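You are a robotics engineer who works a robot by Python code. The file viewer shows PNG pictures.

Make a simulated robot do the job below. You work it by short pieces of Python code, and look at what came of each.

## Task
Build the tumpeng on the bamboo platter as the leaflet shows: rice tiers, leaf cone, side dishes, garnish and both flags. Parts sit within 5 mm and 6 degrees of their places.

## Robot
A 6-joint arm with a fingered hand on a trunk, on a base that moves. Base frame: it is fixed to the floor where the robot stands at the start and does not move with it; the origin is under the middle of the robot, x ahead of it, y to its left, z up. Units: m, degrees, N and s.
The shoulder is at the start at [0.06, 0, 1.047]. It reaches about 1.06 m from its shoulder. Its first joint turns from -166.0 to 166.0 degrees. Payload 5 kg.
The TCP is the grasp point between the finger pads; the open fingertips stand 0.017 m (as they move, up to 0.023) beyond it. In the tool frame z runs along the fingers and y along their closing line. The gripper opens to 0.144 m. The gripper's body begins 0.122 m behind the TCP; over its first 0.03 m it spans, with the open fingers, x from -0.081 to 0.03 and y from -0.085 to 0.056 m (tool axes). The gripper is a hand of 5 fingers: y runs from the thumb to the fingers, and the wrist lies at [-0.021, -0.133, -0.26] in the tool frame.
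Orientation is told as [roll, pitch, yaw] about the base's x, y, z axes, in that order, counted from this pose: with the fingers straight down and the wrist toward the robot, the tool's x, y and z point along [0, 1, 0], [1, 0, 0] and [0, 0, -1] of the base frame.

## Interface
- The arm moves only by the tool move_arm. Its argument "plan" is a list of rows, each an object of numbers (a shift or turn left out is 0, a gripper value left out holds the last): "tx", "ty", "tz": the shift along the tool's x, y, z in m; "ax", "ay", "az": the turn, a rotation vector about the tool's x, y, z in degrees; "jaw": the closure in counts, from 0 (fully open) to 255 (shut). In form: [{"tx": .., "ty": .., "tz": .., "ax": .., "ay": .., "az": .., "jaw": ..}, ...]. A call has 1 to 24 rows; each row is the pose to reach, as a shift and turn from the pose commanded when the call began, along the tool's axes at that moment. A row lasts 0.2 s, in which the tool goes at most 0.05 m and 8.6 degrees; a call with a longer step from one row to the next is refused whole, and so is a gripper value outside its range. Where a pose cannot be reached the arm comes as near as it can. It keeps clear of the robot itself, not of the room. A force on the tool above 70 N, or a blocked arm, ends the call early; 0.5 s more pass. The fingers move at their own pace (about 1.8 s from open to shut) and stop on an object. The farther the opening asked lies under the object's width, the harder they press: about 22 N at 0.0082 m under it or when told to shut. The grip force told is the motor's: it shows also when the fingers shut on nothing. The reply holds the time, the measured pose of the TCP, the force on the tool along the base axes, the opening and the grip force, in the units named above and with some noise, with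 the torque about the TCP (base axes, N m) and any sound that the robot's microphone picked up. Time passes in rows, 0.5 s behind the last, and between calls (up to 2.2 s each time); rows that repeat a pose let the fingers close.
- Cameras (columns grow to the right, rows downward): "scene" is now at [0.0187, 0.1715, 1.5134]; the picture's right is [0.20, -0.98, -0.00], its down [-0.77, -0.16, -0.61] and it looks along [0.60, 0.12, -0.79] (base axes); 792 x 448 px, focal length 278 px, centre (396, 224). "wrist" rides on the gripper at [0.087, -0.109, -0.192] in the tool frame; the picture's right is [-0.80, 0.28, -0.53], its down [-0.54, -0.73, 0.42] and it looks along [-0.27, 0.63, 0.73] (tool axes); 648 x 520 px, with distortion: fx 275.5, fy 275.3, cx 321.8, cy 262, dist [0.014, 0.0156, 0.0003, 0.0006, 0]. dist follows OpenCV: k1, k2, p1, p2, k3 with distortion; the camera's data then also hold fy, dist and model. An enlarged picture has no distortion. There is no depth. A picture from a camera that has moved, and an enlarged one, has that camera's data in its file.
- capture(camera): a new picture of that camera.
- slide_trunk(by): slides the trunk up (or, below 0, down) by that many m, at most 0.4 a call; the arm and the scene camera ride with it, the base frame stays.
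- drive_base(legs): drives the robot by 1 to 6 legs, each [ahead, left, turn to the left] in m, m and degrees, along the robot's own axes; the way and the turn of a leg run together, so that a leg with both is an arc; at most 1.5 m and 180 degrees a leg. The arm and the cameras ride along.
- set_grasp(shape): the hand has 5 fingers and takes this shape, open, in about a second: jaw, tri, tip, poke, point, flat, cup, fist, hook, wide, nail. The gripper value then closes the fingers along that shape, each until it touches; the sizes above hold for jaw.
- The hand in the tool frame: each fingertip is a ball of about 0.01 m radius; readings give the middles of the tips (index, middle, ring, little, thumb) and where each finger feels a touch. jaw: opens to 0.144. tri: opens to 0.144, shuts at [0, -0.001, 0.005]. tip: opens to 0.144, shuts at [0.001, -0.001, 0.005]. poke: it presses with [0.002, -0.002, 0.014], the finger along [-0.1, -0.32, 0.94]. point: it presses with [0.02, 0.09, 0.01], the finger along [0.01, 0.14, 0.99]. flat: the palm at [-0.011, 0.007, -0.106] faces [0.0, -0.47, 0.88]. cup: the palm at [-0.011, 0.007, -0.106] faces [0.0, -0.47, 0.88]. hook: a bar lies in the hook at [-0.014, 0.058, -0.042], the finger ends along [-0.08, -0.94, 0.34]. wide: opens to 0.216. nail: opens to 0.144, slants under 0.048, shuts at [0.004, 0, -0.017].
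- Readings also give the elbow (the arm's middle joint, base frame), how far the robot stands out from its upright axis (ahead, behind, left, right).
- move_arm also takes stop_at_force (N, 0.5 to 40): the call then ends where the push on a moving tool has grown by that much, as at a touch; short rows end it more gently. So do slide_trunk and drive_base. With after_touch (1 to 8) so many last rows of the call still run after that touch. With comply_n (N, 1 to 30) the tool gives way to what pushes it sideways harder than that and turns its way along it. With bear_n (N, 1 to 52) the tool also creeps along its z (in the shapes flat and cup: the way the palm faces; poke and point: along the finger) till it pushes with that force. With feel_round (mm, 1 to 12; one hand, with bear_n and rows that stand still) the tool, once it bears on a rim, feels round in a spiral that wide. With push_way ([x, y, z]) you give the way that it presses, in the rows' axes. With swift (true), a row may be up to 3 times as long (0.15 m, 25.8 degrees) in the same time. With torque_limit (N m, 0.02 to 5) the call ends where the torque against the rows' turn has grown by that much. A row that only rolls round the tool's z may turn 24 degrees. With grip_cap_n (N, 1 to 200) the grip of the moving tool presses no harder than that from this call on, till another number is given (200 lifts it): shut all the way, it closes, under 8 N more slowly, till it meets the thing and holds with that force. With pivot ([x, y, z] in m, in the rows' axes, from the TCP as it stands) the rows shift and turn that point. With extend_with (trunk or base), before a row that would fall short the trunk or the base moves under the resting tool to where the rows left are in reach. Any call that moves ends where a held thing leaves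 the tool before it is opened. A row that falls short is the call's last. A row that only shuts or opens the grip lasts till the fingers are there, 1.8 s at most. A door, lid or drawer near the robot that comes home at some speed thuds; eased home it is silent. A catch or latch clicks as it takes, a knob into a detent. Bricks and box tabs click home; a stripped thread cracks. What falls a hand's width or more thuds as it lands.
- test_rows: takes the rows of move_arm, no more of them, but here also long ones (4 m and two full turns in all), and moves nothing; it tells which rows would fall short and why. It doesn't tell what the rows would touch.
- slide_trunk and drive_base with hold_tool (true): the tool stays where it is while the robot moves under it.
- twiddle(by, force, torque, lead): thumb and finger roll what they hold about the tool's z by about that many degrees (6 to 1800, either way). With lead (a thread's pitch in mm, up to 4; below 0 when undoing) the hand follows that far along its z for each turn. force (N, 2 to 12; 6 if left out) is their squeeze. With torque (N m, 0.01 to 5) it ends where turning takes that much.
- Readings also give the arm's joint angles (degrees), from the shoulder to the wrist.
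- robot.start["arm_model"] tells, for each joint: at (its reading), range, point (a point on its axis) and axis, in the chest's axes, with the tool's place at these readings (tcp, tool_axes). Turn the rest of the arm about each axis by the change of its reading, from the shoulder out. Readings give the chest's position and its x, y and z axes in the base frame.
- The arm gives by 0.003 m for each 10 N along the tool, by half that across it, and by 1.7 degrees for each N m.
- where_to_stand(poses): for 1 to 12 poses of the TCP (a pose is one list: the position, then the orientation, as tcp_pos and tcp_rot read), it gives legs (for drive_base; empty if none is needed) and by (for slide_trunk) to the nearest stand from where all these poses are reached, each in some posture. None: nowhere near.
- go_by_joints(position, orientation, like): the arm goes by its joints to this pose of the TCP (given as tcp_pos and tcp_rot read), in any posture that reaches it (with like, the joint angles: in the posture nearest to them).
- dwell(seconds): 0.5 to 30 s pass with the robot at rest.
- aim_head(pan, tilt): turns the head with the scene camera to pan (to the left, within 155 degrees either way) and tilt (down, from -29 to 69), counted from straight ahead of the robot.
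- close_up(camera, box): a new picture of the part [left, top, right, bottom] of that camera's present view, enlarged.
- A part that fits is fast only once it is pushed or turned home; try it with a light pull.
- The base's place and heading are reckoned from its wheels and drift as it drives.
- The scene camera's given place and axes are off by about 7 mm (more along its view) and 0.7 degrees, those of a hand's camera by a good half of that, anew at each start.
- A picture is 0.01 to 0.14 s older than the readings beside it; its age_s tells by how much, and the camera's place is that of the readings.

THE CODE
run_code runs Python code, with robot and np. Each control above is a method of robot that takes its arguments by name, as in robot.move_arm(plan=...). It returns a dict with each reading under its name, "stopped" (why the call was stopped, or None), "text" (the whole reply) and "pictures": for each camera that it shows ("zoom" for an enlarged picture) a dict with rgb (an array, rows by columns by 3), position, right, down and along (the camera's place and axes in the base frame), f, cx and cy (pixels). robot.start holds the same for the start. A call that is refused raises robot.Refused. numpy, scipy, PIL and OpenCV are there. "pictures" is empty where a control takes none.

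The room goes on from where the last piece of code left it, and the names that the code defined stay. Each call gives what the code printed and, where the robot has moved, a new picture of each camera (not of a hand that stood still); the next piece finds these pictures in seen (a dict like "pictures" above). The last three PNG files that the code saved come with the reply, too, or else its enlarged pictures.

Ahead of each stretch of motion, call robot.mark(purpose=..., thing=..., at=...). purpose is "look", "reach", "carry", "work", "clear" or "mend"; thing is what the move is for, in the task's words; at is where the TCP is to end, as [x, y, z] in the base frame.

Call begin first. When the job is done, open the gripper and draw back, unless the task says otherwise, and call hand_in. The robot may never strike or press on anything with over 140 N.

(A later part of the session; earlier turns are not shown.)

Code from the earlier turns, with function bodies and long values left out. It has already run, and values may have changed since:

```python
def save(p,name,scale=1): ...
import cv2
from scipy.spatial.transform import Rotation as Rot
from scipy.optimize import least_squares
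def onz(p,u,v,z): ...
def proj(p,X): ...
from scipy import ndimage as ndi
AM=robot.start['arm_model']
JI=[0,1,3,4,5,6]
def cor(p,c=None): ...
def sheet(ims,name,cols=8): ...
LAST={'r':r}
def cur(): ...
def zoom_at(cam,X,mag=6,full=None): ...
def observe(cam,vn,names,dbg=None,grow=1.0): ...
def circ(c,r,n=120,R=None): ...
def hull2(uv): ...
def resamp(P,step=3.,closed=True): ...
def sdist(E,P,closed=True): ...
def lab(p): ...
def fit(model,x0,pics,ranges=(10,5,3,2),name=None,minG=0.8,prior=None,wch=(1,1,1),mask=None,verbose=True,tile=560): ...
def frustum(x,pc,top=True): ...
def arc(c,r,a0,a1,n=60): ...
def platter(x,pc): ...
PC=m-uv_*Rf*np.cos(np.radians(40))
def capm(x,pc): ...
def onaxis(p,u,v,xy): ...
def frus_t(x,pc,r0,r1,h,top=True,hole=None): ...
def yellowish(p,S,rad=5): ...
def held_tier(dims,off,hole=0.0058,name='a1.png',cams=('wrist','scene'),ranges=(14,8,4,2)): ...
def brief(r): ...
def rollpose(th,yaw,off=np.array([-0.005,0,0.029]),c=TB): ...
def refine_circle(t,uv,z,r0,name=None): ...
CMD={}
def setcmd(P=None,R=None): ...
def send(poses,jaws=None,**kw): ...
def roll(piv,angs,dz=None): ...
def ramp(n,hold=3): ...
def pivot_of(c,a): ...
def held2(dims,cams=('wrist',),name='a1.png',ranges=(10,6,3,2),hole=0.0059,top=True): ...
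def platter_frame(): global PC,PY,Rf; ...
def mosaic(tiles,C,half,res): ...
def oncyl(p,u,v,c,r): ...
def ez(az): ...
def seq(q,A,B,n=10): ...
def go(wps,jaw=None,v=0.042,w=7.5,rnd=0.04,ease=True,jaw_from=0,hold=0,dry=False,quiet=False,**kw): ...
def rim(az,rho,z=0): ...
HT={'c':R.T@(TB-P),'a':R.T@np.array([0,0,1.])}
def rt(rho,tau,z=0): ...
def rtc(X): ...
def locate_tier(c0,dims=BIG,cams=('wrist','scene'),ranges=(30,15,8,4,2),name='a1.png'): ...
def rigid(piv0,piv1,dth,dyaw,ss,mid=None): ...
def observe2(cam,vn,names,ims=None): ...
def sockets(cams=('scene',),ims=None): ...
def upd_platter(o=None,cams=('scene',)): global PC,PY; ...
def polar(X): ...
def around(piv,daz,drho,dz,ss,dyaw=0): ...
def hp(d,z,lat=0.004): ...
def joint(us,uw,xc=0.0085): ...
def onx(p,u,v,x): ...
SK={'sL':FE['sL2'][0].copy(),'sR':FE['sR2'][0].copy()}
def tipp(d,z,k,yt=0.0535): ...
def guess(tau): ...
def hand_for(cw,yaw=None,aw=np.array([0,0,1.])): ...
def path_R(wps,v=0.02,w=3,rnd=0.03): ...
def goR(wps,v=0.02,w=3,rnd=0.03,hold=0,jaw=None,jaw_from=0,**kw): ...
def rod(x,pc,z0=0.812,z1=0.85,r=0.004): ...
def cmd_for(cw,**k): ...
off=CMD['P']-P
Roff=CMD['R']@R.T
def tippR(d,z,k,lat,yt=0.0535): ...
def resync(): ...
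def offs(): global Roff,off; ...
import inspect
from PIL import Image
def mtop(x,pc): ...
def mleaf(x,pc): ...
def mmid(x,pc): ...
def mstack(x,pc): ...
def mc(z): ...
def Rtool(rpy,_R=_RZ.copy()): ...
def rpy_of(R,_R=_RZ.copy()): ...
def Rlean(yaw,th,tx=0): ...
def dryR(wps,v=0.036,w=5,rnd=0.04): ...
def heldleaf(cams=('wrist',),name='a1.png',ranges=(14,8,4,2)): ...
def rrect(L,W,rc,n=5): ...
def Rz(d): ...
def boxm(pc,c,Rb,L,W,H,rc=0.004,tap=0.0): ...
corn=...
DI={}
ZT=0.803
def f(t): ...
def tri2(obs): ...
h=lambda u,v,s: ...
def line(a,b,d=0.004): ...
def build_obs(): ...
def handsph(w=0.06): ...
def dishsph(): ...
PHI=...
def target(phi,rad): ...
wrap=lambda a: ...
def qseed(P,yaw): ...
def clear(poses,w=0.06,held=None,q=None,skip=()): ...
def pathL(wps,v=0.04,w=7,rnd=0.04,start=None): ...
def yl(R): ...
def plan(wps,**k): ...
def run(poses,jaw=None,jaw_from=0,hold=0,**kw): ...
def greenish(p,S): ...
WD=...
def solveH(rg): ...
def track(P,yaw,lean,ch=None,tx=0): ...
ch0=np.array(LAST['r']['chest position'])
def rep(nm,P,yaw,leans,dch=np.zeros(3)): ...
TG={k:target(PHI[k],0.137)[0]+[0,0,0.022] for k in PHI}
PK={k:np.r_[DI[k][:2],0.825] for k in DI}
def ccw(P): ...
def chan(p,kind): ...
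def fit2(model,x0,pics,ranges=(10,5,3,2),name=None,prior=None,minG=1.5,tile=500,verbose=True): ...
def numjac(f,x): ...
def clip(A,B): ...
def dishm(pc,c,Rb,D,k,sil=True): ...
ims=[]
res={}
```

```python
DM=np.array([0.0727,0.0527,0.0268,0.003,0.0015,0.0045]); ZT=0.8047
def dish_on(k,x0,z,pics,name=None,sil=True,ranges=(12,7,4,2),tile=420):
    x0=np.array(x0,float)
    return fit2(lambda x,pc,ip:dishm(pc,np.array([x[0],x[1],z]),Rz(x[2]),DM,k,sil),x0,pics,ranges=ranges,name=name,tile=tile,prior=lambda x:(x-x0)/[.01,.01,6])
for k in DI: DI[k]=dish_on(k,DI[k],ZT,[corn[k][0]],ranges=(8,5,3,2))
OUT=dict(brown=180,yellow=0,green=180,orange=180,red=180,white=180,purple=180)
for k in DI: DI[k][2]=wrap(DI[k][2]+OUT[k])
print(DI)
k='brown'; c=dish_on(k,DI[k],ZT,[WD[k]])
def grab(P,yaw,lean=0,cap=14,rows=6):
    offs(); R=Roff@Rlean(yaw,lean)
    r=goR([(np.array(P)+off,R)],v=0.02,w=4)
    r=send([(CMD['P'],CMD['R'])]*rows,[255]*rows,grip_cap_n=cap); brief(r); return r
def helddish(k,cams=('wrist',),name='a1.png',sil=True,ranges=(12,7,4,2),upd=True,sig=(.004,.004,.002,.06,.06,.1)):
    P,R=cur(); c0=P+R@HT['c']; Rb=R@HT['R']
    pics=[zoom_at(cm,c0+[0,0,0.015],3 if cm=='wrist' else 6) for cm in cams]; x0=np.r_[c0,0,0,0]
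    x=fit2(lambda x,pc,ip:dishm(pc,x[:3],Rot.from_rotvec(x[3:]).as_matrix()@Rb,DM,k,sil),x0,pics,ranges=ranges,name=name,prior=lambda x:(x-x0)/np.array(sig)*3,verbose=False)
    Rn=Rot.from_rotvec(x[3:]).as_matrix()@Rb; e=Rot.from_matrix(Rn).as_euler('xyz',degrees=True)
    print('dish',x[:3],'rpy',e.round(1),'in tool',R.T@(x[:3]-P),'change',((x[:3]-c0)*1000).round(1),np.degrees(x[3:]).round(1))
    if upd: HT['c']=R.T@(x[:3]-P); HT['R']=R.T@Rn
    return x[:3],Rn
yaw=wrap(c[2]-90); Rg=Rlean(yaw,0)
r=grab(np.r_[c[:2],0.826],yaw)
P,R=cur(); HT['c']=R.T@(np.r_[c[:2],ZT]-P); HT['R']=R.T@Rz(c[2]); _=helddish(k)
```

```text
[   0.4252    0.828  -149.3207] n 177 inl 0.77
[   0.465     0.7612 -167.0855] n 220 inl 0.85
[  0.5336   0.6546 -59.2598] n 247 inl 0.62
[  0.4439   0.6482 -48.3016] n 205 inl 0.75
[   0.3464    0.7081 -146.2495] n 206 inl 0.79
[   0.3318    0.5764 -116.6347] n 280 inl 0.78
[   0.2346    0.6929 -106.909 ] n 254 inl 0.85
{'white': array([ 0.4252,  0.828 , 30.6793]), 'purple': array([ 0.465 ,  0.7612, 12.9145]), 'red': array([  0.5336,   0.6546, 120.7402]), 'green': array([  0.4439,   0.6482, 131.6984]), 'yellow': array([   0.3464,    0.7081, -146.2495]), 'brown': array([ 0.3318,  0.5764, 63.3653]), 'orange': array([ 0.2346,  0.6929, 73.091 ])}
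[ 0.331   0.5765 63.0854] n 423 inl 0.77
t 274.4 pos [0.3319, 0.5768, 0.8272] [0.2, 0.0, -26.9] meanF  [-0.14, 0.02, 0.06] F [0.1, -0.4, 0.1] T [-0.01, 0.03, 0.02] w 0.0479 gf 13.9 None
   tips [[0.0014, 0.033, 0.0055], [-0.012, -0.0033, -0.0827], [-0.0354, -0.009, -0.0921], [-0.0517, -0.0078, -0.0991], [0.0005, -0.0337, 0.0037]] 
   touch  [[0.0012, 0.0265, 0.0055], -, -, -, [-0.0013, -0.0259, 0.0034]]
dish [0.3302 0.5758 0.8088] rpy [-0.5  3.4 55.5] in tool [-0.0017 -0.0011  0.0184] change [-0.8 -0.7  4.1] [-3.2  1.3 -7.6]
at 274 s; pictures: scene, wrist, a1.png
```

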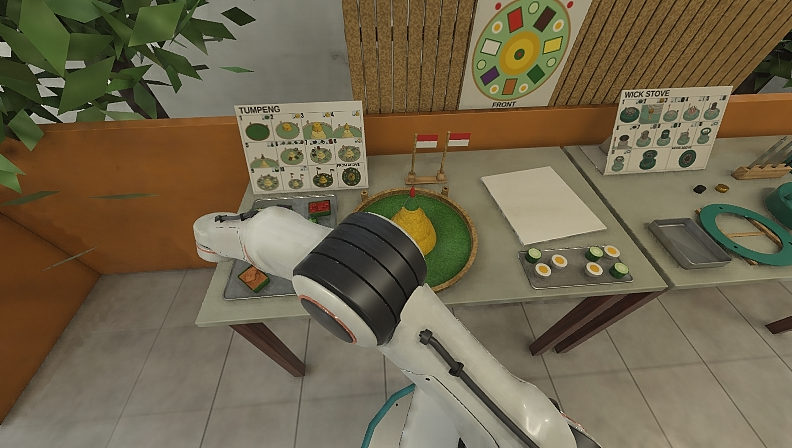

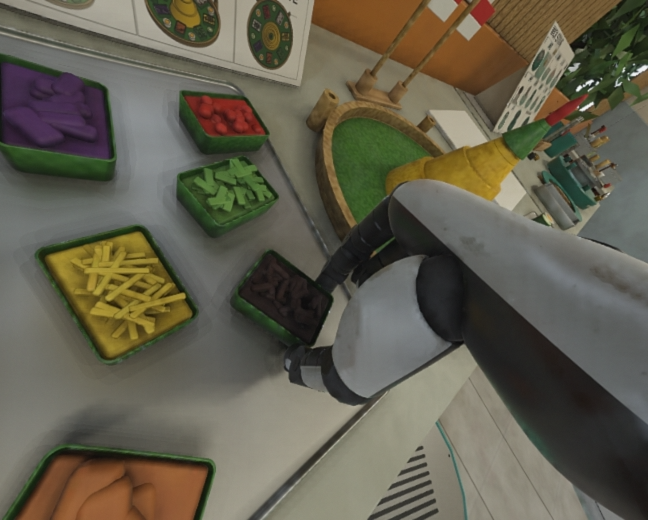

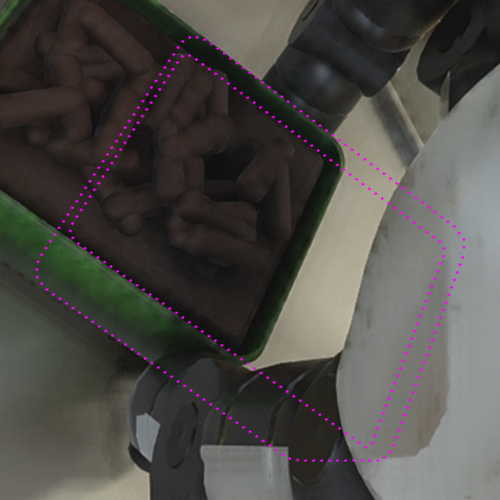

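```python
P,R=cur(); pw=zoom_at('wrist',np.r_[c[:2],0.82]+R[:,0]*0.02,2.5); save(pw,'a1.png',1.8)
ims=[]
c2=dish_on('brown',c+np.r_[R[:2,0]*0.028,0],ZT,[pw],name=ims,ranges=(25,12,7,4,2))
for k in ('yellow','green','red'):
    d=dish_on(k,DI[k],ZT,[zoom_at('wrist',np.r_[DI[k][:2],0.82],3.5)],name=ims); print('  was',DI[k])
sheet(ims,'a2.png',4); print(LAST['r']['text'])
```

```text
[ 0.3491  0.6017 56.801 ] n 273 inl 0.67
[   0.3454    0.7091 -146.2126] n 376 inl 0.73
  was [   0.3464    0.7081 -146.2495]
[  0.444    0.6484 131.5476] n 374 inl 0.71
  was [  0.4439   0.6482 131.6984]
[  0.5343   0.6556 121.5424] n 310 inl 0.66
  was [  0.5336   0.6546 120.7402]
t: 274.4
tcp_pos: [0.3319, 0.5768, 0.8272]
tcp_rot: [0.2, 0.0, -26.9]
force: [0.1, -0.4, 0.1]
mean force: [-0.14, 0.02, 0.06]
wrist_torque: [-0.01, 0.03, 0.02]
width: 0.0479
grasp_force: 13.9
shape: tip
fingertips: [[0.0014, 0.033, 0.0055], [-0.012, -0.0033, -0.0827], [-0.0354, -0.009, -0.0921], [-0.0517, -0.0078, -0.0991], [0.0005, -0.0337, 0.0037]]
touch: [[0.0012, 0.0265, 0.0055], -, -, -, [-0.0013, -0.0259, 0.0034]]
joint angles: [-77.0, 42.3, 0.0, 81.2, -62.5, 84.3, 97.2]
elbow: [0.1184, 0.2635, 1.2836]
joints allow a turn about the tool's z of: [70.0, -80.0]
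trunk travel left (down, up): [-0.456, 0.134]
robot x, y, heading: [0.0004, 0.0048, -0.1]
stands out: [0.4, 0.319, 0.73, 0.319]
chest position: [-0.0014, 0.0019, 1.0463]
chest axes: [[1.0, 0.0, -0.0002], [0.0, 1.0, -0.0023], [0.0002, 0.0023, 1.0]]
head pan, tilt: [20.0, 50.1]
at 274 s; pictures: a1.png, a2.png
```

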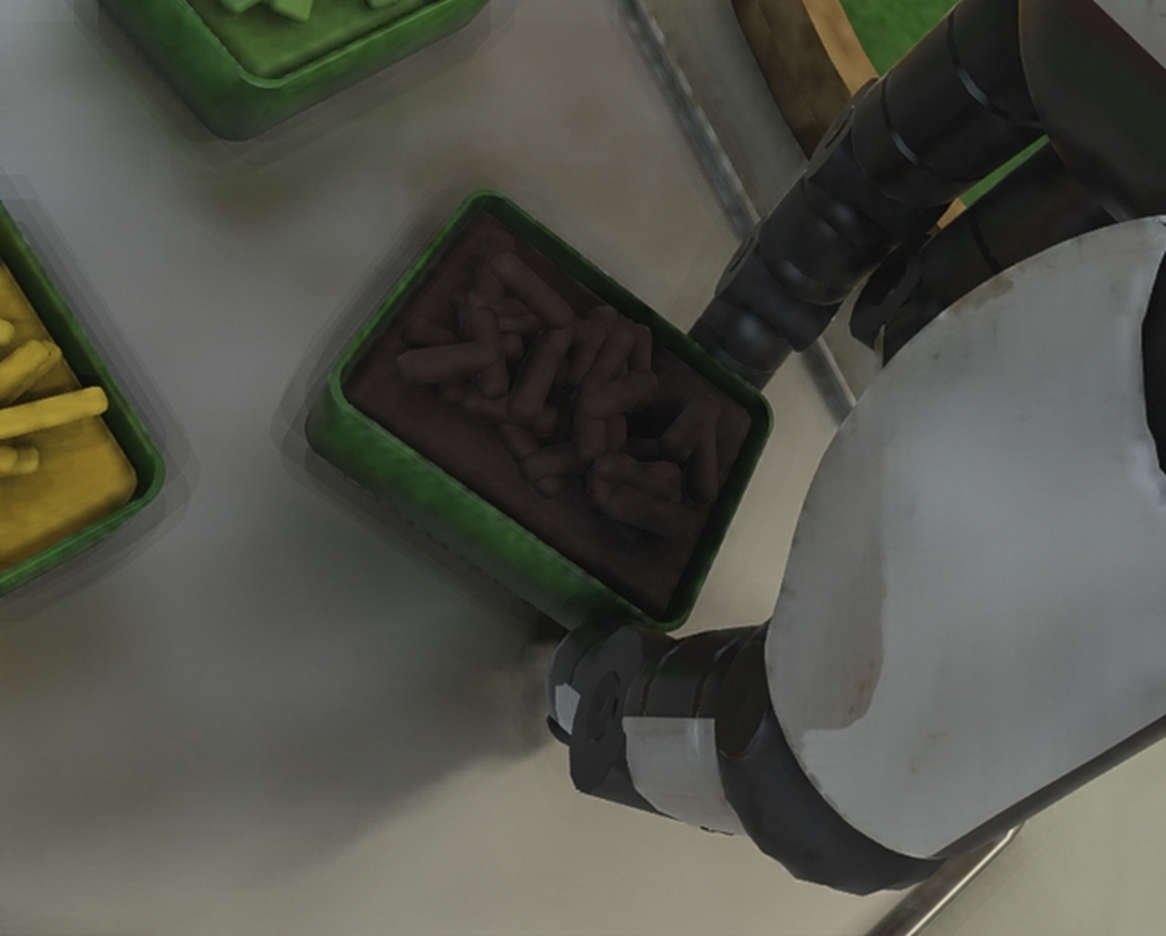

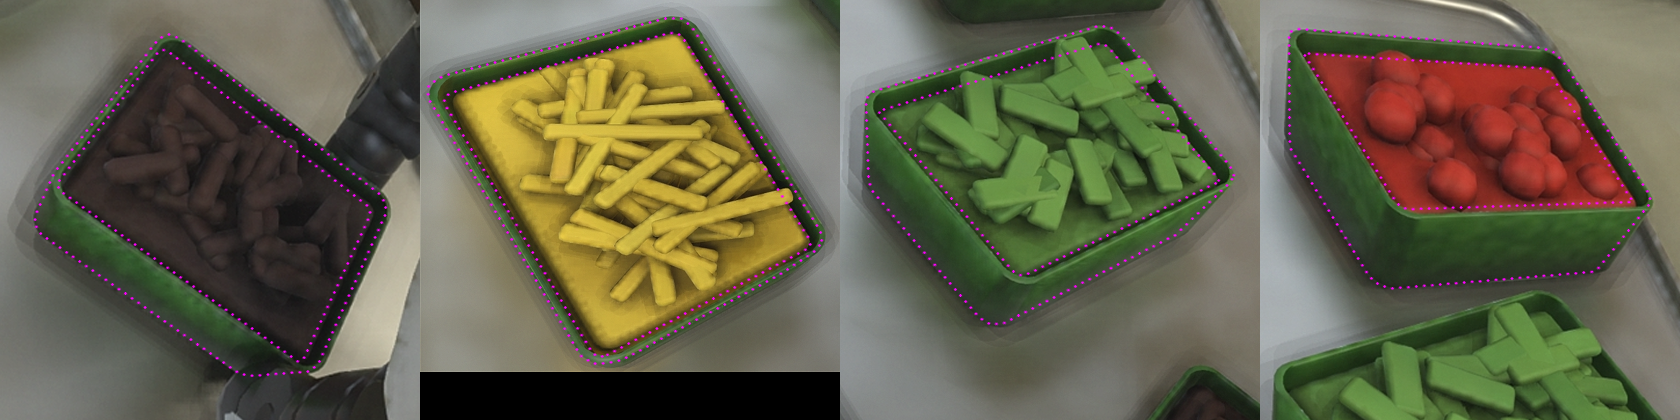

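```python
robot.mark(purpose='mend',thing='brown side dish',at=[c2[0],c2[1],0.827])
r=send([(CMD['P'],CMD['R'])]*2,[135,135]); brief(r)
ims=[]
c3=dish_on('brown',c2,ZT,[zoom_at('wrist',np.r_[c2[:2],0.82],3)],name=ims,ranges=(20,12,7,4,2))
offs(); yaw=wrap(c3[2]-90)
r=goR([(np.r_[c3[:2],0.8275]+off,Roff@Rlean(yaw,0))],v=0.015,w=4,hold=1); brief(r)
c4=dish_on('brown',c3,ZT,[zoom_at('wrist',np.r_[c3[:2],0.82],3)],name=ims,ranges=(20,12,7,4,2))
sheet(ims,'a1.png',2); print(r['text'])
```

```text
t 276.1 pos [0.3319, 0.5768, 0.8273] [0.2, 0.0, -26.9] meanF  [0.13, 0.2, -0.13] F [0.5, 0.7, 0.1] T [-0.01, -0.01, 0.0] w 0.0669 gf 0.1 None
   tips [[0.0001, 0.0442, 0.006], [-0.0116, -0.0049, -0.0674], [-0.0351, -0.0105, -0.0796], [-0.0523, -0.0123, -0.0878], [-0.0002, -0.045, 0.0035]] 
   touch None
[ 0.3485  0.6015 57.0915] n 334 inl 0.66
t 277.4 pos [0.3483, 0.6017, 0.8278] [-0.1, -0.2, -32.6] meanF None F [-0.3, 0.2, 0.6] T [0.04, -0.01, 0.02] w 0.067 gf 0.1 None
   tips [[0.0001, 0.0442, 0.006], [-0.0116, -0.0049, -0.0674], [-0.0355, -0.0094, -0.0789], [-0.0523, -0.0123, -0.0878], [-0.0003, -0.0453, 0.004]] 
   touch None
[ 0.3495  0.6018 57.1381] n 202 inl 0.8
t: 277.4
tcp_pos: [0.3483, 0.6017, 0.8278]
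tcp_rot: [-0.1, -0.2, -32.6]
force: [-0.3, 0.2, 0.6]
wrist_torque: [0.04, -0.01, 0.02]
width: 0.067
grasp_force: 0.1
shape: tip
fingertips: [[0.0001, 0.0442, 0.006], [-0.0116, -0.0049, -0.0674], [-0.0355, -0.0094, -0.0789], [-0.0523, -0.0123, -0.0878], [-0.0003, -0.0453, 0.004]]
joint angles: [-75.9, 49.4, 0.0, 68.7, -63.7, 93.5, 93.3]
elbow: [0.1342, 0.2836, 1.2472]
joints allow a turn about the tool's z of: [40.0, -80.0]
trunk travel left (down, up): [-0.456, 0.134]
robot x, y, heading: [0.0004, 0.0048, -0.1]
stands out: [0.42, 0.319, 0.763, 0.319]
chest position: [-0.0014, 0.002, 1.0463]
chest axes: [[1.0, 0.0, -0.0002], [0.0, 1.0, -0.0024], [0.0002, 0.0024, 1.0]]
head pan, tilt: [20.0, 50.1]
at 277 s; pictures: scene, wrist, a1.png
```

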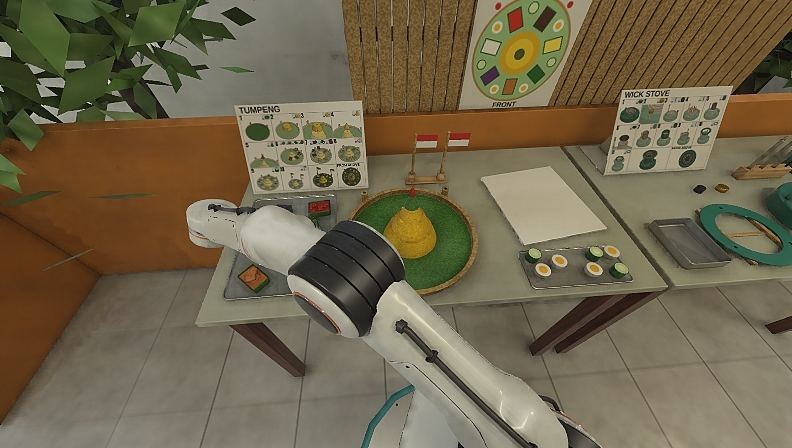

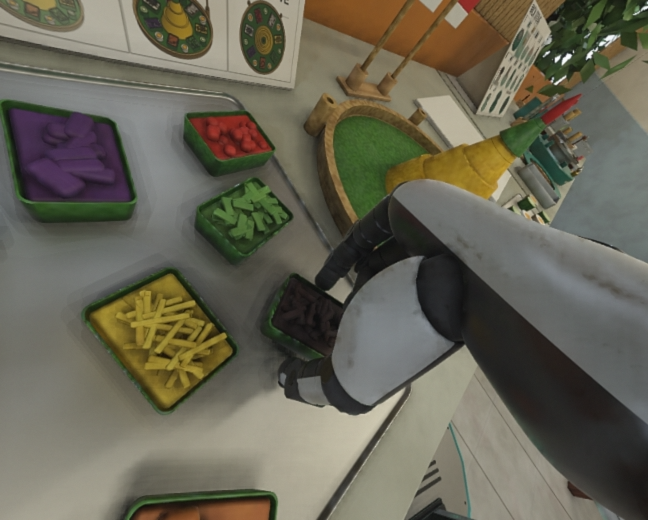

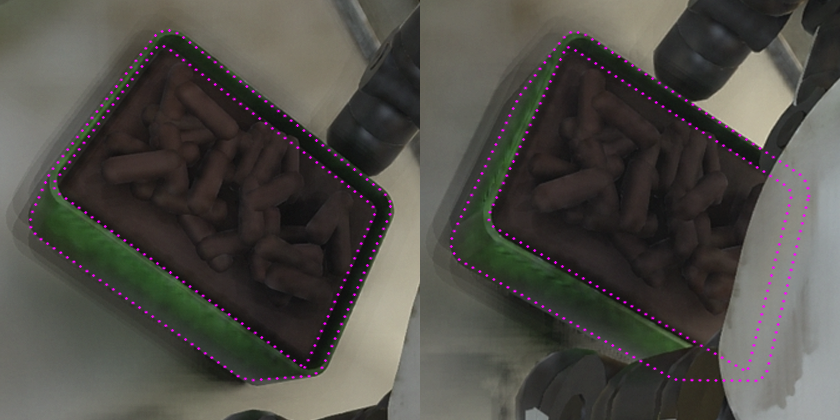

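```python
robot.mark(purpose='reach',thing='brown side dish',at=[c4[0],c4[1],0.827])
ims=[]
r=send([(CMD['P'],CMD['R'])]*2,[255]*2,grip_cap_n=7); brief(r)
c5=dish_on('brown',c4,ZT,[zoom_at('wrist',np.r_[c4[:2],0.82],3)],name=ims,ranges=(20,12,7,4,2))
sheet(ims,'a1.png',2)
```

```text
t 279.1 pos [0.3483, 0.6017, 0.8276] [-0.1, -0.2, -32.6] meanF  [-0.09, 0.02, 0.03] F [0.0, -0.5, -1.1] T [0.01, -0.01, 0.03] w 0.0484 gf 7.5 None
   tips [[-0.0002, 0.034, 0.006], [-0.0124, -0.0049, -0.0771], [-0.0349, -0.0102, -0.0866], [-0.0513, -0.0097, -0.0953], [0.0, -0.0344, 0.0041]] 
   touch  [[0.0003, 0.0272, 0.0046], -, -, -, [0.0006, -0.0261, 0.0041]]
[ 0.3496  0.6016 57.0593] n 184 inl 0.8
at 279 s; pictures: scene, wrist, a1.png
```

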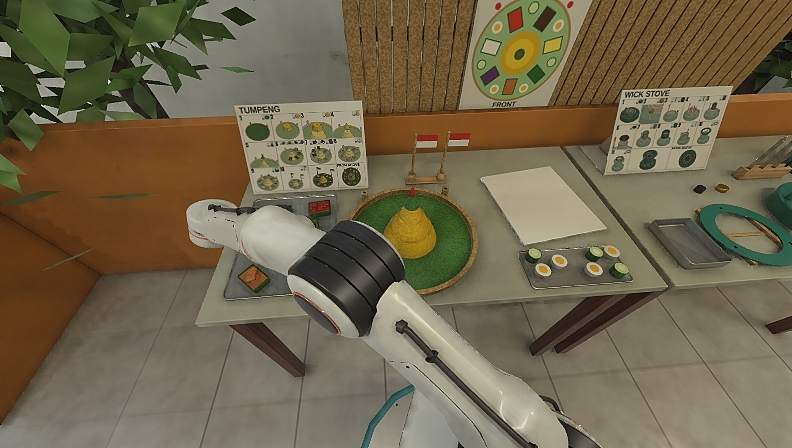

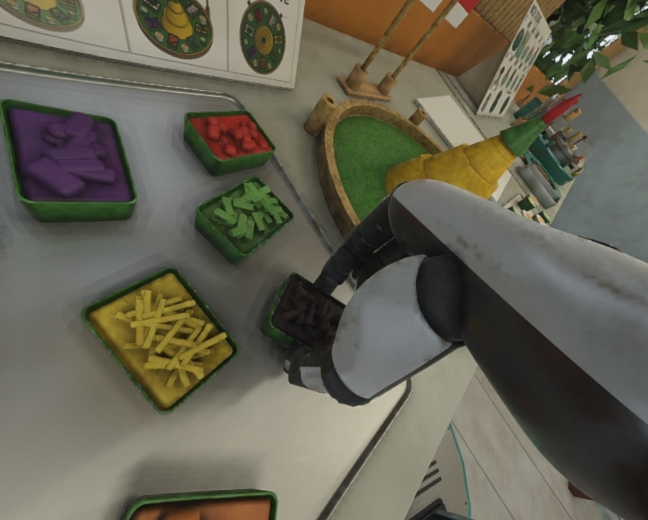

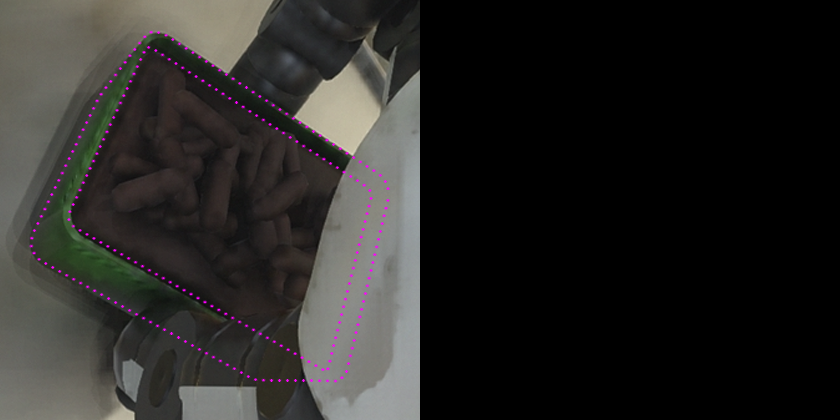

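```python
P,R=cur(); HT['c']=R.T@(np.r_[c5[:2],ZT]-P); HT['R']=R.T@Rz(c5[2]); k='brown'
T,az=target(PHI[k],0.137)
robot.mark(purpose='carry',thing='brown side dish',at=[T[0],T[1],0.833])
Pa,Ra=CMD['P'].copy(),CMD['R'].copy()
r=send([(Pa+[0,0,d],Ra) for d in (0.004,0.014,0.032,0.052,0.065)]); brief(r)
_=helddish(k,upd=False)
```

```text
t 280.5 pos [0.3479, 0.6017, 0.893] [0.0, -0.1, -32.6] meanF None F [0.0, -0.1, -0.7] T [0.02, -0.04, 0.03] w 0.0484 gf 6.8 None
   tips [[-0.0002, 0.034, 0.006], [-0.0121, -0.0029, -0.0829], [-0.0352, -0.0076, -0.092], [-0.0516, -0.0085, -0.1006], [0.0, -0.0344, 0.0041]] 
   touch  [[0.0008, 0.0269, 0.005], -, -, -, [0.0, -0.0257, 0.0037]]
dish [0.3502 0.6028 0.8714] rpy [-0.4 -1.4 57.4] in tool [0.0022 0.0013 0.0216] change [1.  1.2 1.3] [ 0.8 -1.1  0.3]
at 281 s; pictures: scene, wrist, a1.png
```

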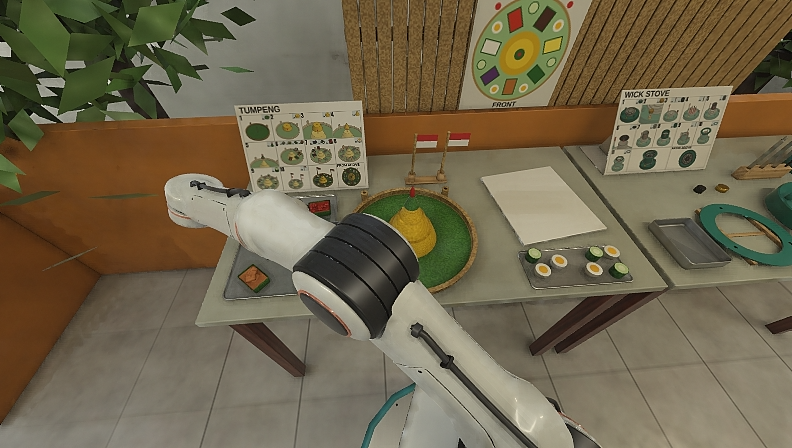

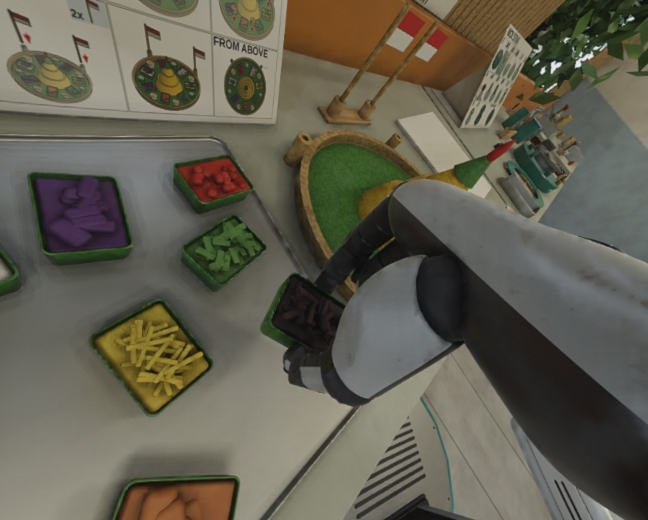

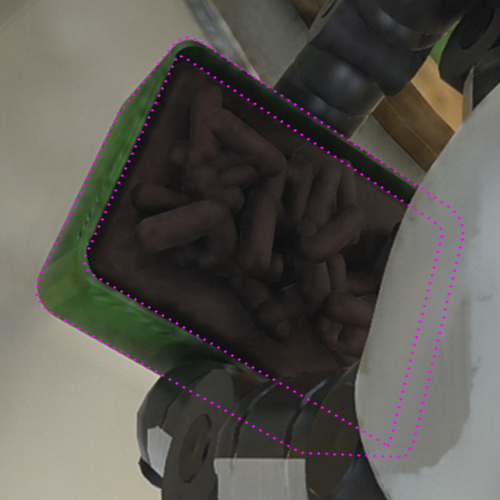

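```python
def dishsph():
    g=np.vstack([rrect(0.0725-0.008,0.0525-0.008,0.001,2)+[0,0,z] for z in (-0.002,0.019)]); g=np.vstack([line(a,b,0.008) for a,b in zip(g,np.roll(g,1,0))]); return np.c_[g,np.full(len(g),0.004)]
DS=dishsph()
def dish_pose(T,az):
    P,R=cur(); Rw=Rz(az); Rt=Rw@HT['R'].T; return T-Rt@HT['c'],Rt
Pt,Rt=dish_pose(T,az); yT,lT=yl(Rt); print(Pt,yT,lT)
for mid in ([(np.array([0.55,0.52,0.90]),-62,0),(np.array([0.655,0.42,0.875]),-80,0),(Pt+[0,0,0.018],yT,0)],
            [(np.array([0.53,0.52,0.895]),-55,0),(np.array([0.65,0.42,0.865]),-68,0),(Pt+[0,0,0.018],yT,0)],
            [(np.array([0.53,0.52,0.895]),-65,0),(np.array([0.645,0.42,0.865]),-92,0),(Pt+[0,0,0.018],yT,0)]):
    ps_=plan(mid,v=0.035,rnd=0.06); print(clear(ps_,w=0.052,held=DS)[0])
    print([ (clear([p_],w=0.052,held=DS)[0]['flag1'],clear([p_],w=0.052,held=DS)[0]['tump']) for p_ in ps_[-8:]])
```

```text
[0.6695 0.3271 0.8329] -91.52056529161274 -0.10000060923669539
{'n': 15, 'ik': 4.0, 'dq': 15, 'm5': 101, 'tump': 20, 'rim': 20, 'flag1': 24, 'flag2': 121, 'leaflet': 92}
[(172, 60), (145, 44), (123, 33), (108, 25), (98, 20), (59, 21), (34, 22), (24, 22)]
{'n': 15, 'ik': 0.0, 'dq': 4, 'm5': 101, 'tump': 20, 'rim': 21, 'flag1': 24, 'flag2': 121, 'leaflet': 98}
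[(167, 42), (139, 28), (116, 22), (105, 20), (98, 20), (59, 20), (34, 21), (24, 22)]
{'n': 15, 'ik': 12.7, 'dq': 12, 'm5': 102, 'tump': 9, 'rim': 22, 'flag1': 24, 'flag2': 121, 'leaflet': 87}
[(183, 55), (160, 38), (139, 24), (117, 14), (81, 9), (50, 13), (31, 20), (24, 22)]
at 281 s; pictures: none, as the robot has not moved
```

```python
ps_=plan([(np.array([0.53,0.52,0.895]),-55,0),(np.array([0.652,0.42,0.865]),-68,0),(Pt+[0,0,0.014],yT,0)],v=0.035,rnd=0.06)
r=run(ps_,hold=2); brief(r)
cw,Rw=helddish(k,sil=False,upd=False)
ps=zoom_at('scene',[0.67,0.38,0.93],4); save(ps,'a2.png',1.5)
print(sockets(('wrist','scene')),SK)
```

```text
t 284.7 pos [0.6701, 0.3272, 0.8475] [-0.1, -0.2, -91.2] meanF  [0.31, -0.17, -0.39] F [0.0, 0.7, -0.3] T [-0.01, -0.01, -0.01] w 0.0479 gf 7.3 None
   tips [[-0.0002, 0.034, 0.006], [-0.0121, -0.0029, -0.0829], [-0.0363, -0.0069, -0.0929], [-0.0524, -0.0087, -0.0996], [0.0, -0.0344, 0.0041]] 
   touch  [[0.0004, 0.0259, 0.005], -, -, -, [-0.0001, -0.026, 0.0032]]
dish [0.6703 0.3258 0.8248] rpy [-2.  -1.  -0.9] in tool [0.0002 0.0013 0.0227] change [-0.4 -0.2  0.2] [-2.  -1.   0.6]
{('sL', 'scene'): array([0.6303, 0.5287, 0.8501]), ('sR', 'wrist'): array([0.745 , 0.2671, 0.8501])} {'sL': array([0.6304, 0.5287, 0.8501]), 'sR': array([0.7452, 0.269 , 0.8501])}
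at 285 s; pictures: scene, wrist, a1.png, a2.png
```

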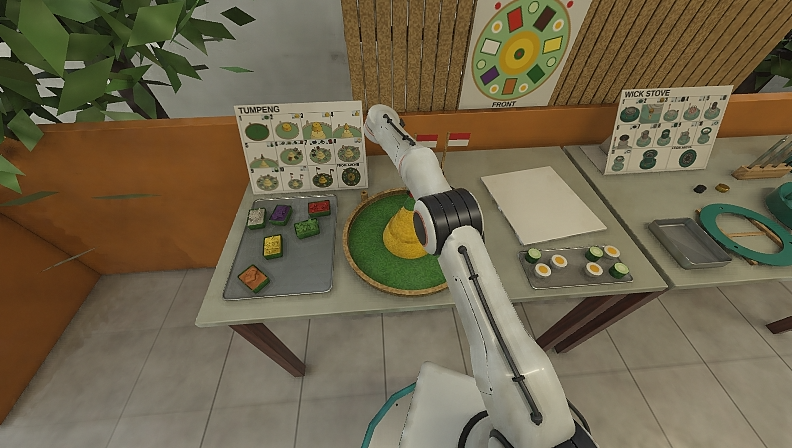

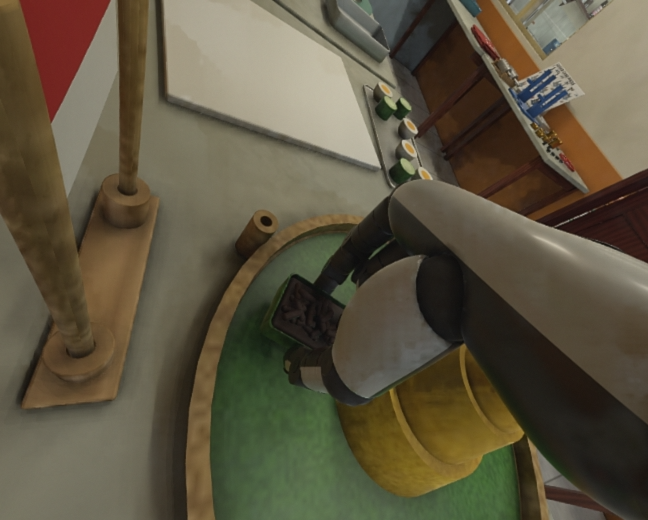

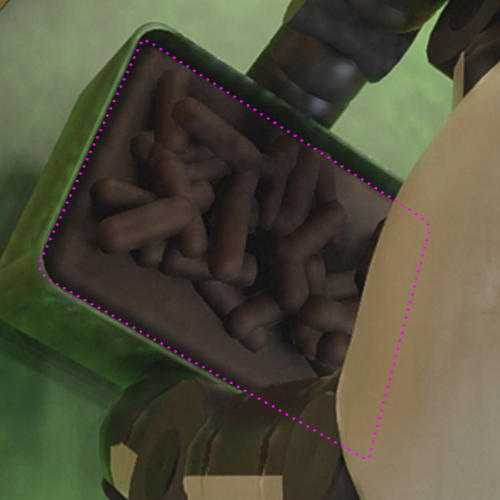

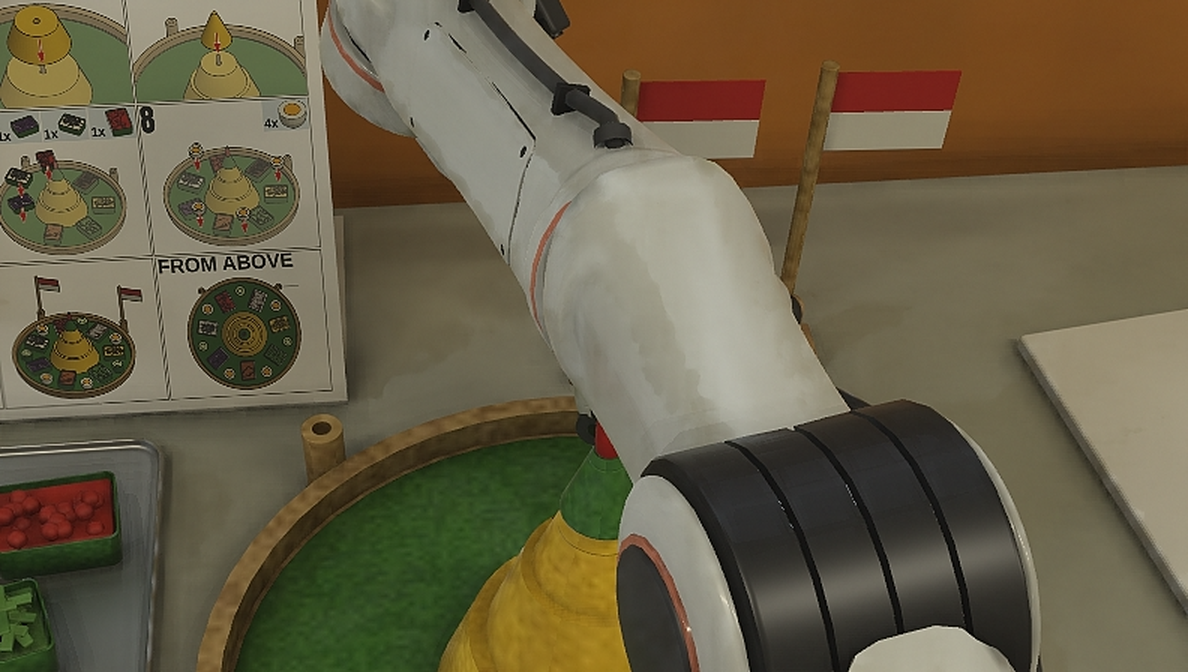

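```python
def woff(name=None):
    """how the wrist camera sees platter features against my map (xy)"""
    full=robot.capture(camera='wrist')['pictures']['wrist']; d=[]
    pz_=zoom_at('wrist',np.r_[PC[:2],0.84],2,full)
    if pz_ is not None:
        xw=fit(mstack,STK,[pz_],name=name,ranges=(8,4,2),tile=500,mask=yellowish,verbose=False); d.append(('stack',xw-STK))
    for (kk,cam),X in sockets(('wrist',)).items(): d.append((kk,(X-SK[kk])[:2]))
    print('wrist offsets mm',[(a,(b*1000).round(1)) for a,b in d]); return np.mean([b for a,b in d],0) if d else np.zeros(2)
STK=np.array([0.5335,0.3302])
wo=woff('a1.png')
P,R=cur(); cw=P+R@HT['c']; print(cw,T)
d=np.r_[T[:2]+wo-cw[:2],0]; print(d)
def setdown(d,dz,dyaw=0,F=2.5):
    Pa,Ra=CMD['P']+d,Rz(dyaw)@CMD['R']
    zs=list(np.arange(0.005,dz-0.004,0.005))+[dz-0.003,dz-0.001,dz+0.001,dz+0.003,dz+0.005]
    r=send([(Pa+[0,0,-z],Ra) for z in zs],stop_at_force=F); brief(r); return r
r=setdown(d*[1,1,0],cw[2]-0.810,dyaw=-0.7)
cw,Rw=helddish(k,sil=False,upd=False,name='a2.png')
```

```text
wrist offsets mm [('stack', array([-2.2,  0.2])), ('sR', array([-0.2, -1.9]))]
[0.6707 0.3261 0.8246] [0.67  0.326 0.81 ]
[-0.0018 -0.0009  0.    ]
t 286.5 pos [0.6679, 0.3273, 0.8348] [-0.3, -0.1, -91.8] meanF None F [0.3, -0.7, 1.2] T [0.03, -0.01, 0.01] w 0.0478 gf 7.1 stopped in row 7: the force on the tool changed by as much as was asked; the commanded pose now lies on the row's line, as far along as the tool got
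   tips [[-0.0002, 0.034, 0.006], [-0.0121, -0.0029, -0.0829], [-0.0363, -0.0069, -0.0929], [-0.0524, -0.0087, -0.0996], [0.0, -0.0344, 0.0041]] 
   touch  [[0.0004, 0.0263, 0.0047], -, -, -, [-0.0003, -0.0261, 0.0046]]
Traceback (most recent call last):
  File "code107", line 17, in helddish
    x=fit2(lambda x,pc,ip:dishm(pc,x[:3],Rot.from_rotvec(x[3:]).as_matrix()@Rb,DM,k,sil),x0,pics,ranges=ranges,name=name,prior=lambda x:(x-x0)/np.array(sig)*3,verbose=False)
  File "code105", line 29, in fit2
    s=least_squares(f,x,loss='cauchy',f_scale=max(0.6,rg/5),x_scale='jac',max_nfev=25,jac=lambda x:numjac(f,x)); x=s.x
  File "code105", line 26, in f
    M=[model(x,pc,ip) for ip,pc in enumerate(pcs)]; r=[sdist(e,ccw(M[ip][ic][0]),True) for ip,ic,e in E]
                                                               ~~~^^^^^^^^^^^^^^
  File "code105", line 2, in ccw
    return P if cv2.contourArea(P.astype('f4'),True)>0 else P[::-1]
                ~~~~~~~~~~~~~~~^^^^^^^^^^^^^^^^^^^^^
cv2.error: OpenCV(4.12.0) /io/opencv/modules/imgproc/src/shapedescr.cpp:315: error: (-215:Assertion failed) npoints >= 0 && (depth == CV_32F || depth == CV_32S) in function 'contourArea'
at 286 s; pictures: scene, wrist, a1.png
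```

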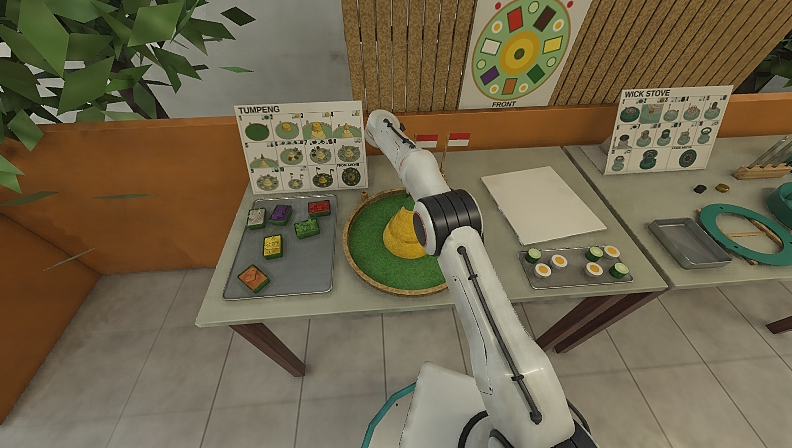

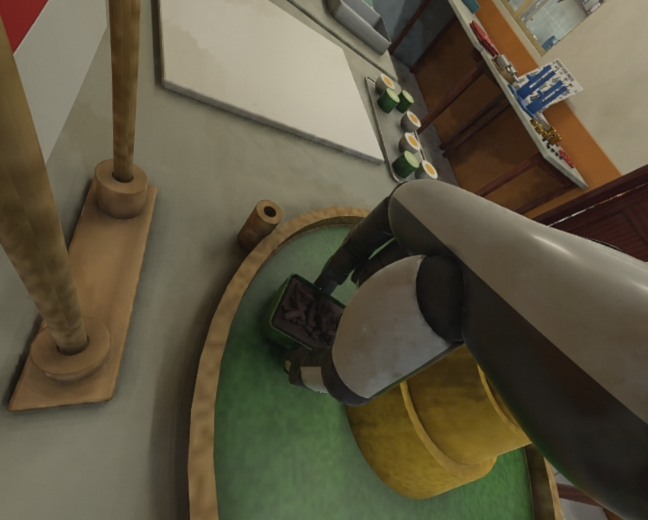

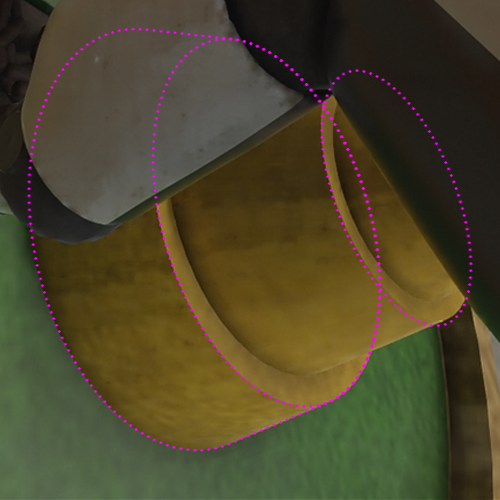

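```python
_clip=clip
def clip(A,B,_c=_clip):
    o=_c(A,B); return o if len(o)>2 else A
src=inspect.getsource(fit2).replace("s=least_squares(f,x,loss='cauchy',f_scale=max(0.6,rg/5),x_scale='jac',max_nfev=25,jac=lambda x:numjac(f,x)); x=s.x","xb=x.copy(); s=least_squares(lambda d:f(xb+d),np.zeros(len(x)),loss='cauchy',f_scale=max(0.6,rg/5),x_scale='jac',max_nfev=35,jac=lambda d:numjac(f,xb+d)); x=xb+s.x")
exec(src)
ims=[]
c6=dish_on(k,[T[0],T[1],az],0.810,[zoom_at('wrist',T+[0,0,0.02],3)],name=ims,sil=False); wo=woff(ims); print(T,az,'err mm',((c6[:2]-wo-T[:2])*1000).round(1))
sheet(ims[:1],'a1.png',1)
# floor around the base, from earlier pictures
print(robot.where_to_stand(poses=[[*DI[k_][:2],0.87,0,0,wrap(DI[k_][2]+s_)] for k_,s_ in (('green',90),('yellow',90),('purple',-90),('white',-90))]))
```

```text
[ 0.6669  0.3269 -1.7539] n 115 inl 0.96
wrist offsets mm [('stack', array([-1.8,  1.7])), ('sR', array([-1. ,  0.2]))]
[0.67  0.326 0.81 ] -1.8612879763912957 err mm [-1.7 -0. ]
{'stopped': None, 'text': 'legs: [[0.075, 0.375, 0.0]]\nby: 0.1', 'legs': [[0.075, 0.375, 0.0]], 'by': 0.1, 'pictures': {}}
at 286 s; pictures: scene, wrist, a1.png
```

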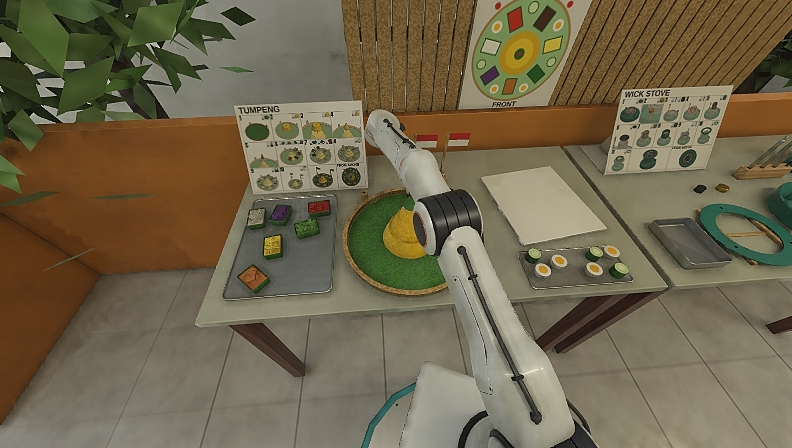

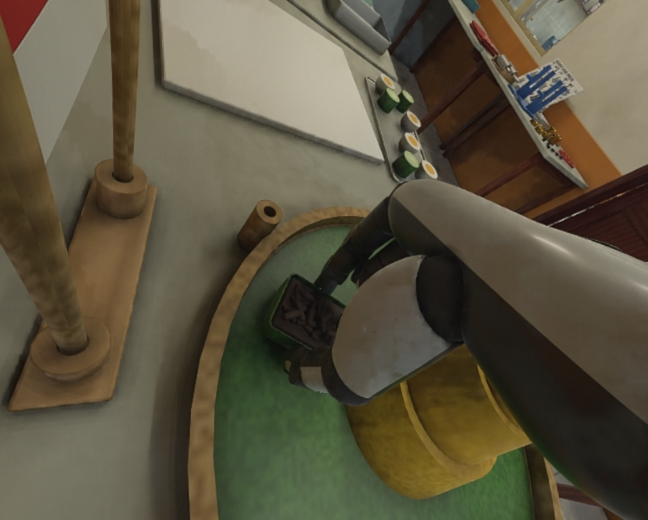

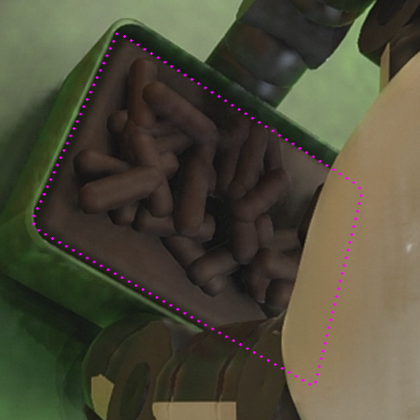

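```python
sp=robot.capture(camera='scene')['pictures']['scene']; pc=cor(sp)
E0,E1=onz(pc,196,322,0.801),onz(pc,520,301.5,0.801); u=(E1-E0)/np.linalg.norm(E1-E0); nT=np.array([-u[1],u[0],0]); print('edge',E0,E1,'normal az',np.degrees(np.arctan2(nT[1],nT[0])),'dist',E0@nT)
print('leg foot',onz(pc,299,374,0.0),'base front corners',onz(pc,425,362,0.3),onz(pc,362,447,0.1))
ch0=np.array(LAST['r']['chest position'])
def feas(b,dz=0):
    out=[]
    ch=ch0+[b[0],b[1],dz]
    for k_ in ('green','yellow','orange','red','purple','white'):
        Tk,azk=target(PHI[k_],0.137); sgn={'green':90,'yellow':90,'orange':-90,'red':-90,'purple':-90,'white':-90}[k_]
        y1=wrap(DI[k_][2]+sgn); y2=wrap(azk+sgn); row=[k_]
        for P_,y_ in ((np.r_[DI[k_][:2],0.89],y1),(Tk+[0,0,0.08],y2)):
            q,e=track(P_,y_,0,ch); row.append((round(y_),int(q[2]),int(q[4]),int(q[5]),round(float(e))))
        out.append(row)
    return out
for b,dz in (((-0.13,0.34),0),((-0.11,0.36),0),((-0.11,0.36),0.08)):
    print(b,dz,'to edge',round(E0@nT-np.r_[b,0]@nT,3)); [print('   ',o) for o in feas(b,dz)]
Image.fromarray(sp['rgb'][250:,100:620]).resize((1560,594)).save('a1.png')
```

```text
edge [0.0863 0.767  0.801 ] [ 0.4293 -0.0195  0.801 ] normal az 23.562262260494975 dist 0.38569737560689127
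leg foot [0.14   0.7418 0.    ] base front corners [0.3246 0.1779 0.3   ] [-0.0089  0.3259  0.1   ]
(-0.13, 0.34) 0 to edge 0.369
    ['green', (-138, 46, 149, 111, 0), (-15, 117, 15, -10, 0)]
    ['yellow', (-56, 94, 90, 99, 0), (37, 80, 57, -96, 0)]
    ['orange', (-17, 126, 62, 96, 0), (114, 92, 102, -171, 3)]
    ['red', (31, 99, 22, -21, 0), (-40, 87, 53, 69, 0)]
    ['purple', (-77, 45, 123, 83, 0), (62, 119, 57, -121, 0)]
    ['white', (-59, 50, 112, 82, 0), (11, 117, 15, -8, 0)]
(-0.11, 0.36) 0 to edge 0.343
    ['green', (-138, 58, 138, 119, 0), (-15, 120, 14, -22, 0)]
    ['yellow', (-56, 100, 88, 101, 0), (37, 82, 57, -100, 0)]
    ['orange', (-17, 130, 63, 97, 0), (114, 95, 101, -171, 12)]
    ['red', (31, 104, 20, -25, 0), (-40, 93, 51, 71, 0)]
    ['purple', (-77, 57, 116, 90, 0), (62, 122, 58, -124, 0)]
    ['white', (-59, 61, 106, 87, 0), (11, 121, 14, -15, 0)]
(-0.11, 0.36) 0.08 to edge 0.343
    ['green', (-138, 61, 125, 129, 0), (-15, 122, 4, -70, 0)]
    ['yellow', (-56, 102, 78, 111, 0), (37, 85, 50, -106, 0)]
    ['orange', (-17, 132, 53, 113, 0), (114, 97, 91, -171, 10)]
    ['red', (31, 106, 10, -38, 0), (-40, 95, 44, 83, 0)]
    ['purple', (-77, 60, 106, 99, 0), (62, 124, 50, -134, 0)]
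    ['white', (-59, 64, 98, 95, 0), (11, 123, 2, -68, 0)]
at 286 s; pictures: a1.png
```

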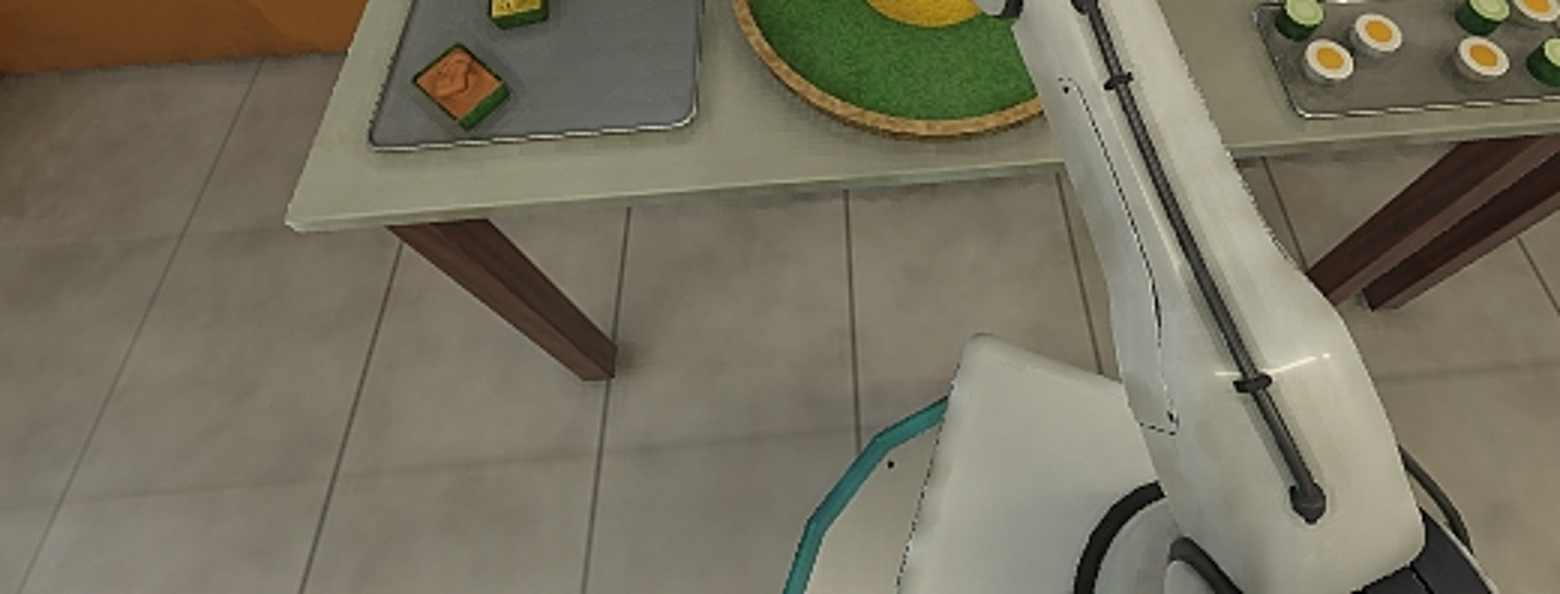

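```python
def allpics():
    out=[]; seen_=set()
    def rec(n,o,d):
        if id(o) in seen_ or d>3: return
        seen_.add(id(o))
        if isinstance(o,dict):
            if 'rgb' in o and 'position' in o: out.append((n,o)); return
            for kk,v in list(o.items())[:60]: 
                if isinstance(v,(dict,list,tuple)): rec(n+'.'+str(kk),v,d+1)
        elif isinstance(o,(list,tuple)) and len(o)<80:
            for i,v in enumerate(o):
                if isinstance(v,(dict,list,tuple)): rec(n+'[%d]'%i,v,d+1)
    for n,o in list(globals().items()):
        if not n.startswith('__') and isinstance(o,(dict,list,tuple)): rec(n,o,0)
    rec('start',robot.start,0)
    return out
AP=allpics(); print(len(AP))
Q=np.array([[-0.13+0.33*np.cos(a),0.32+0.33*np.sin(a),0.05] for a in np.radians(np.arange(60,240,20))])
for n,p in AP:
    if p['f']>400: continue
    z=(Q-p['position'])@np.array(p['along']); uv=proj(p,Q); h_,w_=p['rgb'].shape[:2]
    ok=(z>0.1)&(uv[:,0]>0)&(uv[:,0]<w_)&(uv[:,1]>0)&(uv[:,1]<h_)
    if ok.sum(): print(n,ok.astype(int),np.round(p['position'],2))
```

```text
118
seen.scene [1 1 0 0 0 0 0 0 0] [0.02 0.19 1.52]
seen.wrist [0 0 0 0 0 0 1 1 1] [0.76 0.43 1.02]
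pc [1 1 0 0 0 0 0 0 0] [0.01 0.19 1.52]
S2.full [1 1 0 0 0 0 0 0 0] [0.02 0.18 1.52]
fs [1 1 0 0 0 0 0 0 0] [0.02 0.18 1.52]
U0 [1 1 0 0 0 0 0 0 0] [0.02 0.18 1.52]
sp [1 1 0 0 0 0 0 0 0] [0.02 0.19 1.52]
start.pictures.scene [1 1 0 0 0 0 0 0 0] [0.02 0.17 1.51]
at 286 s; pictures: none, as the robot has not moved
```

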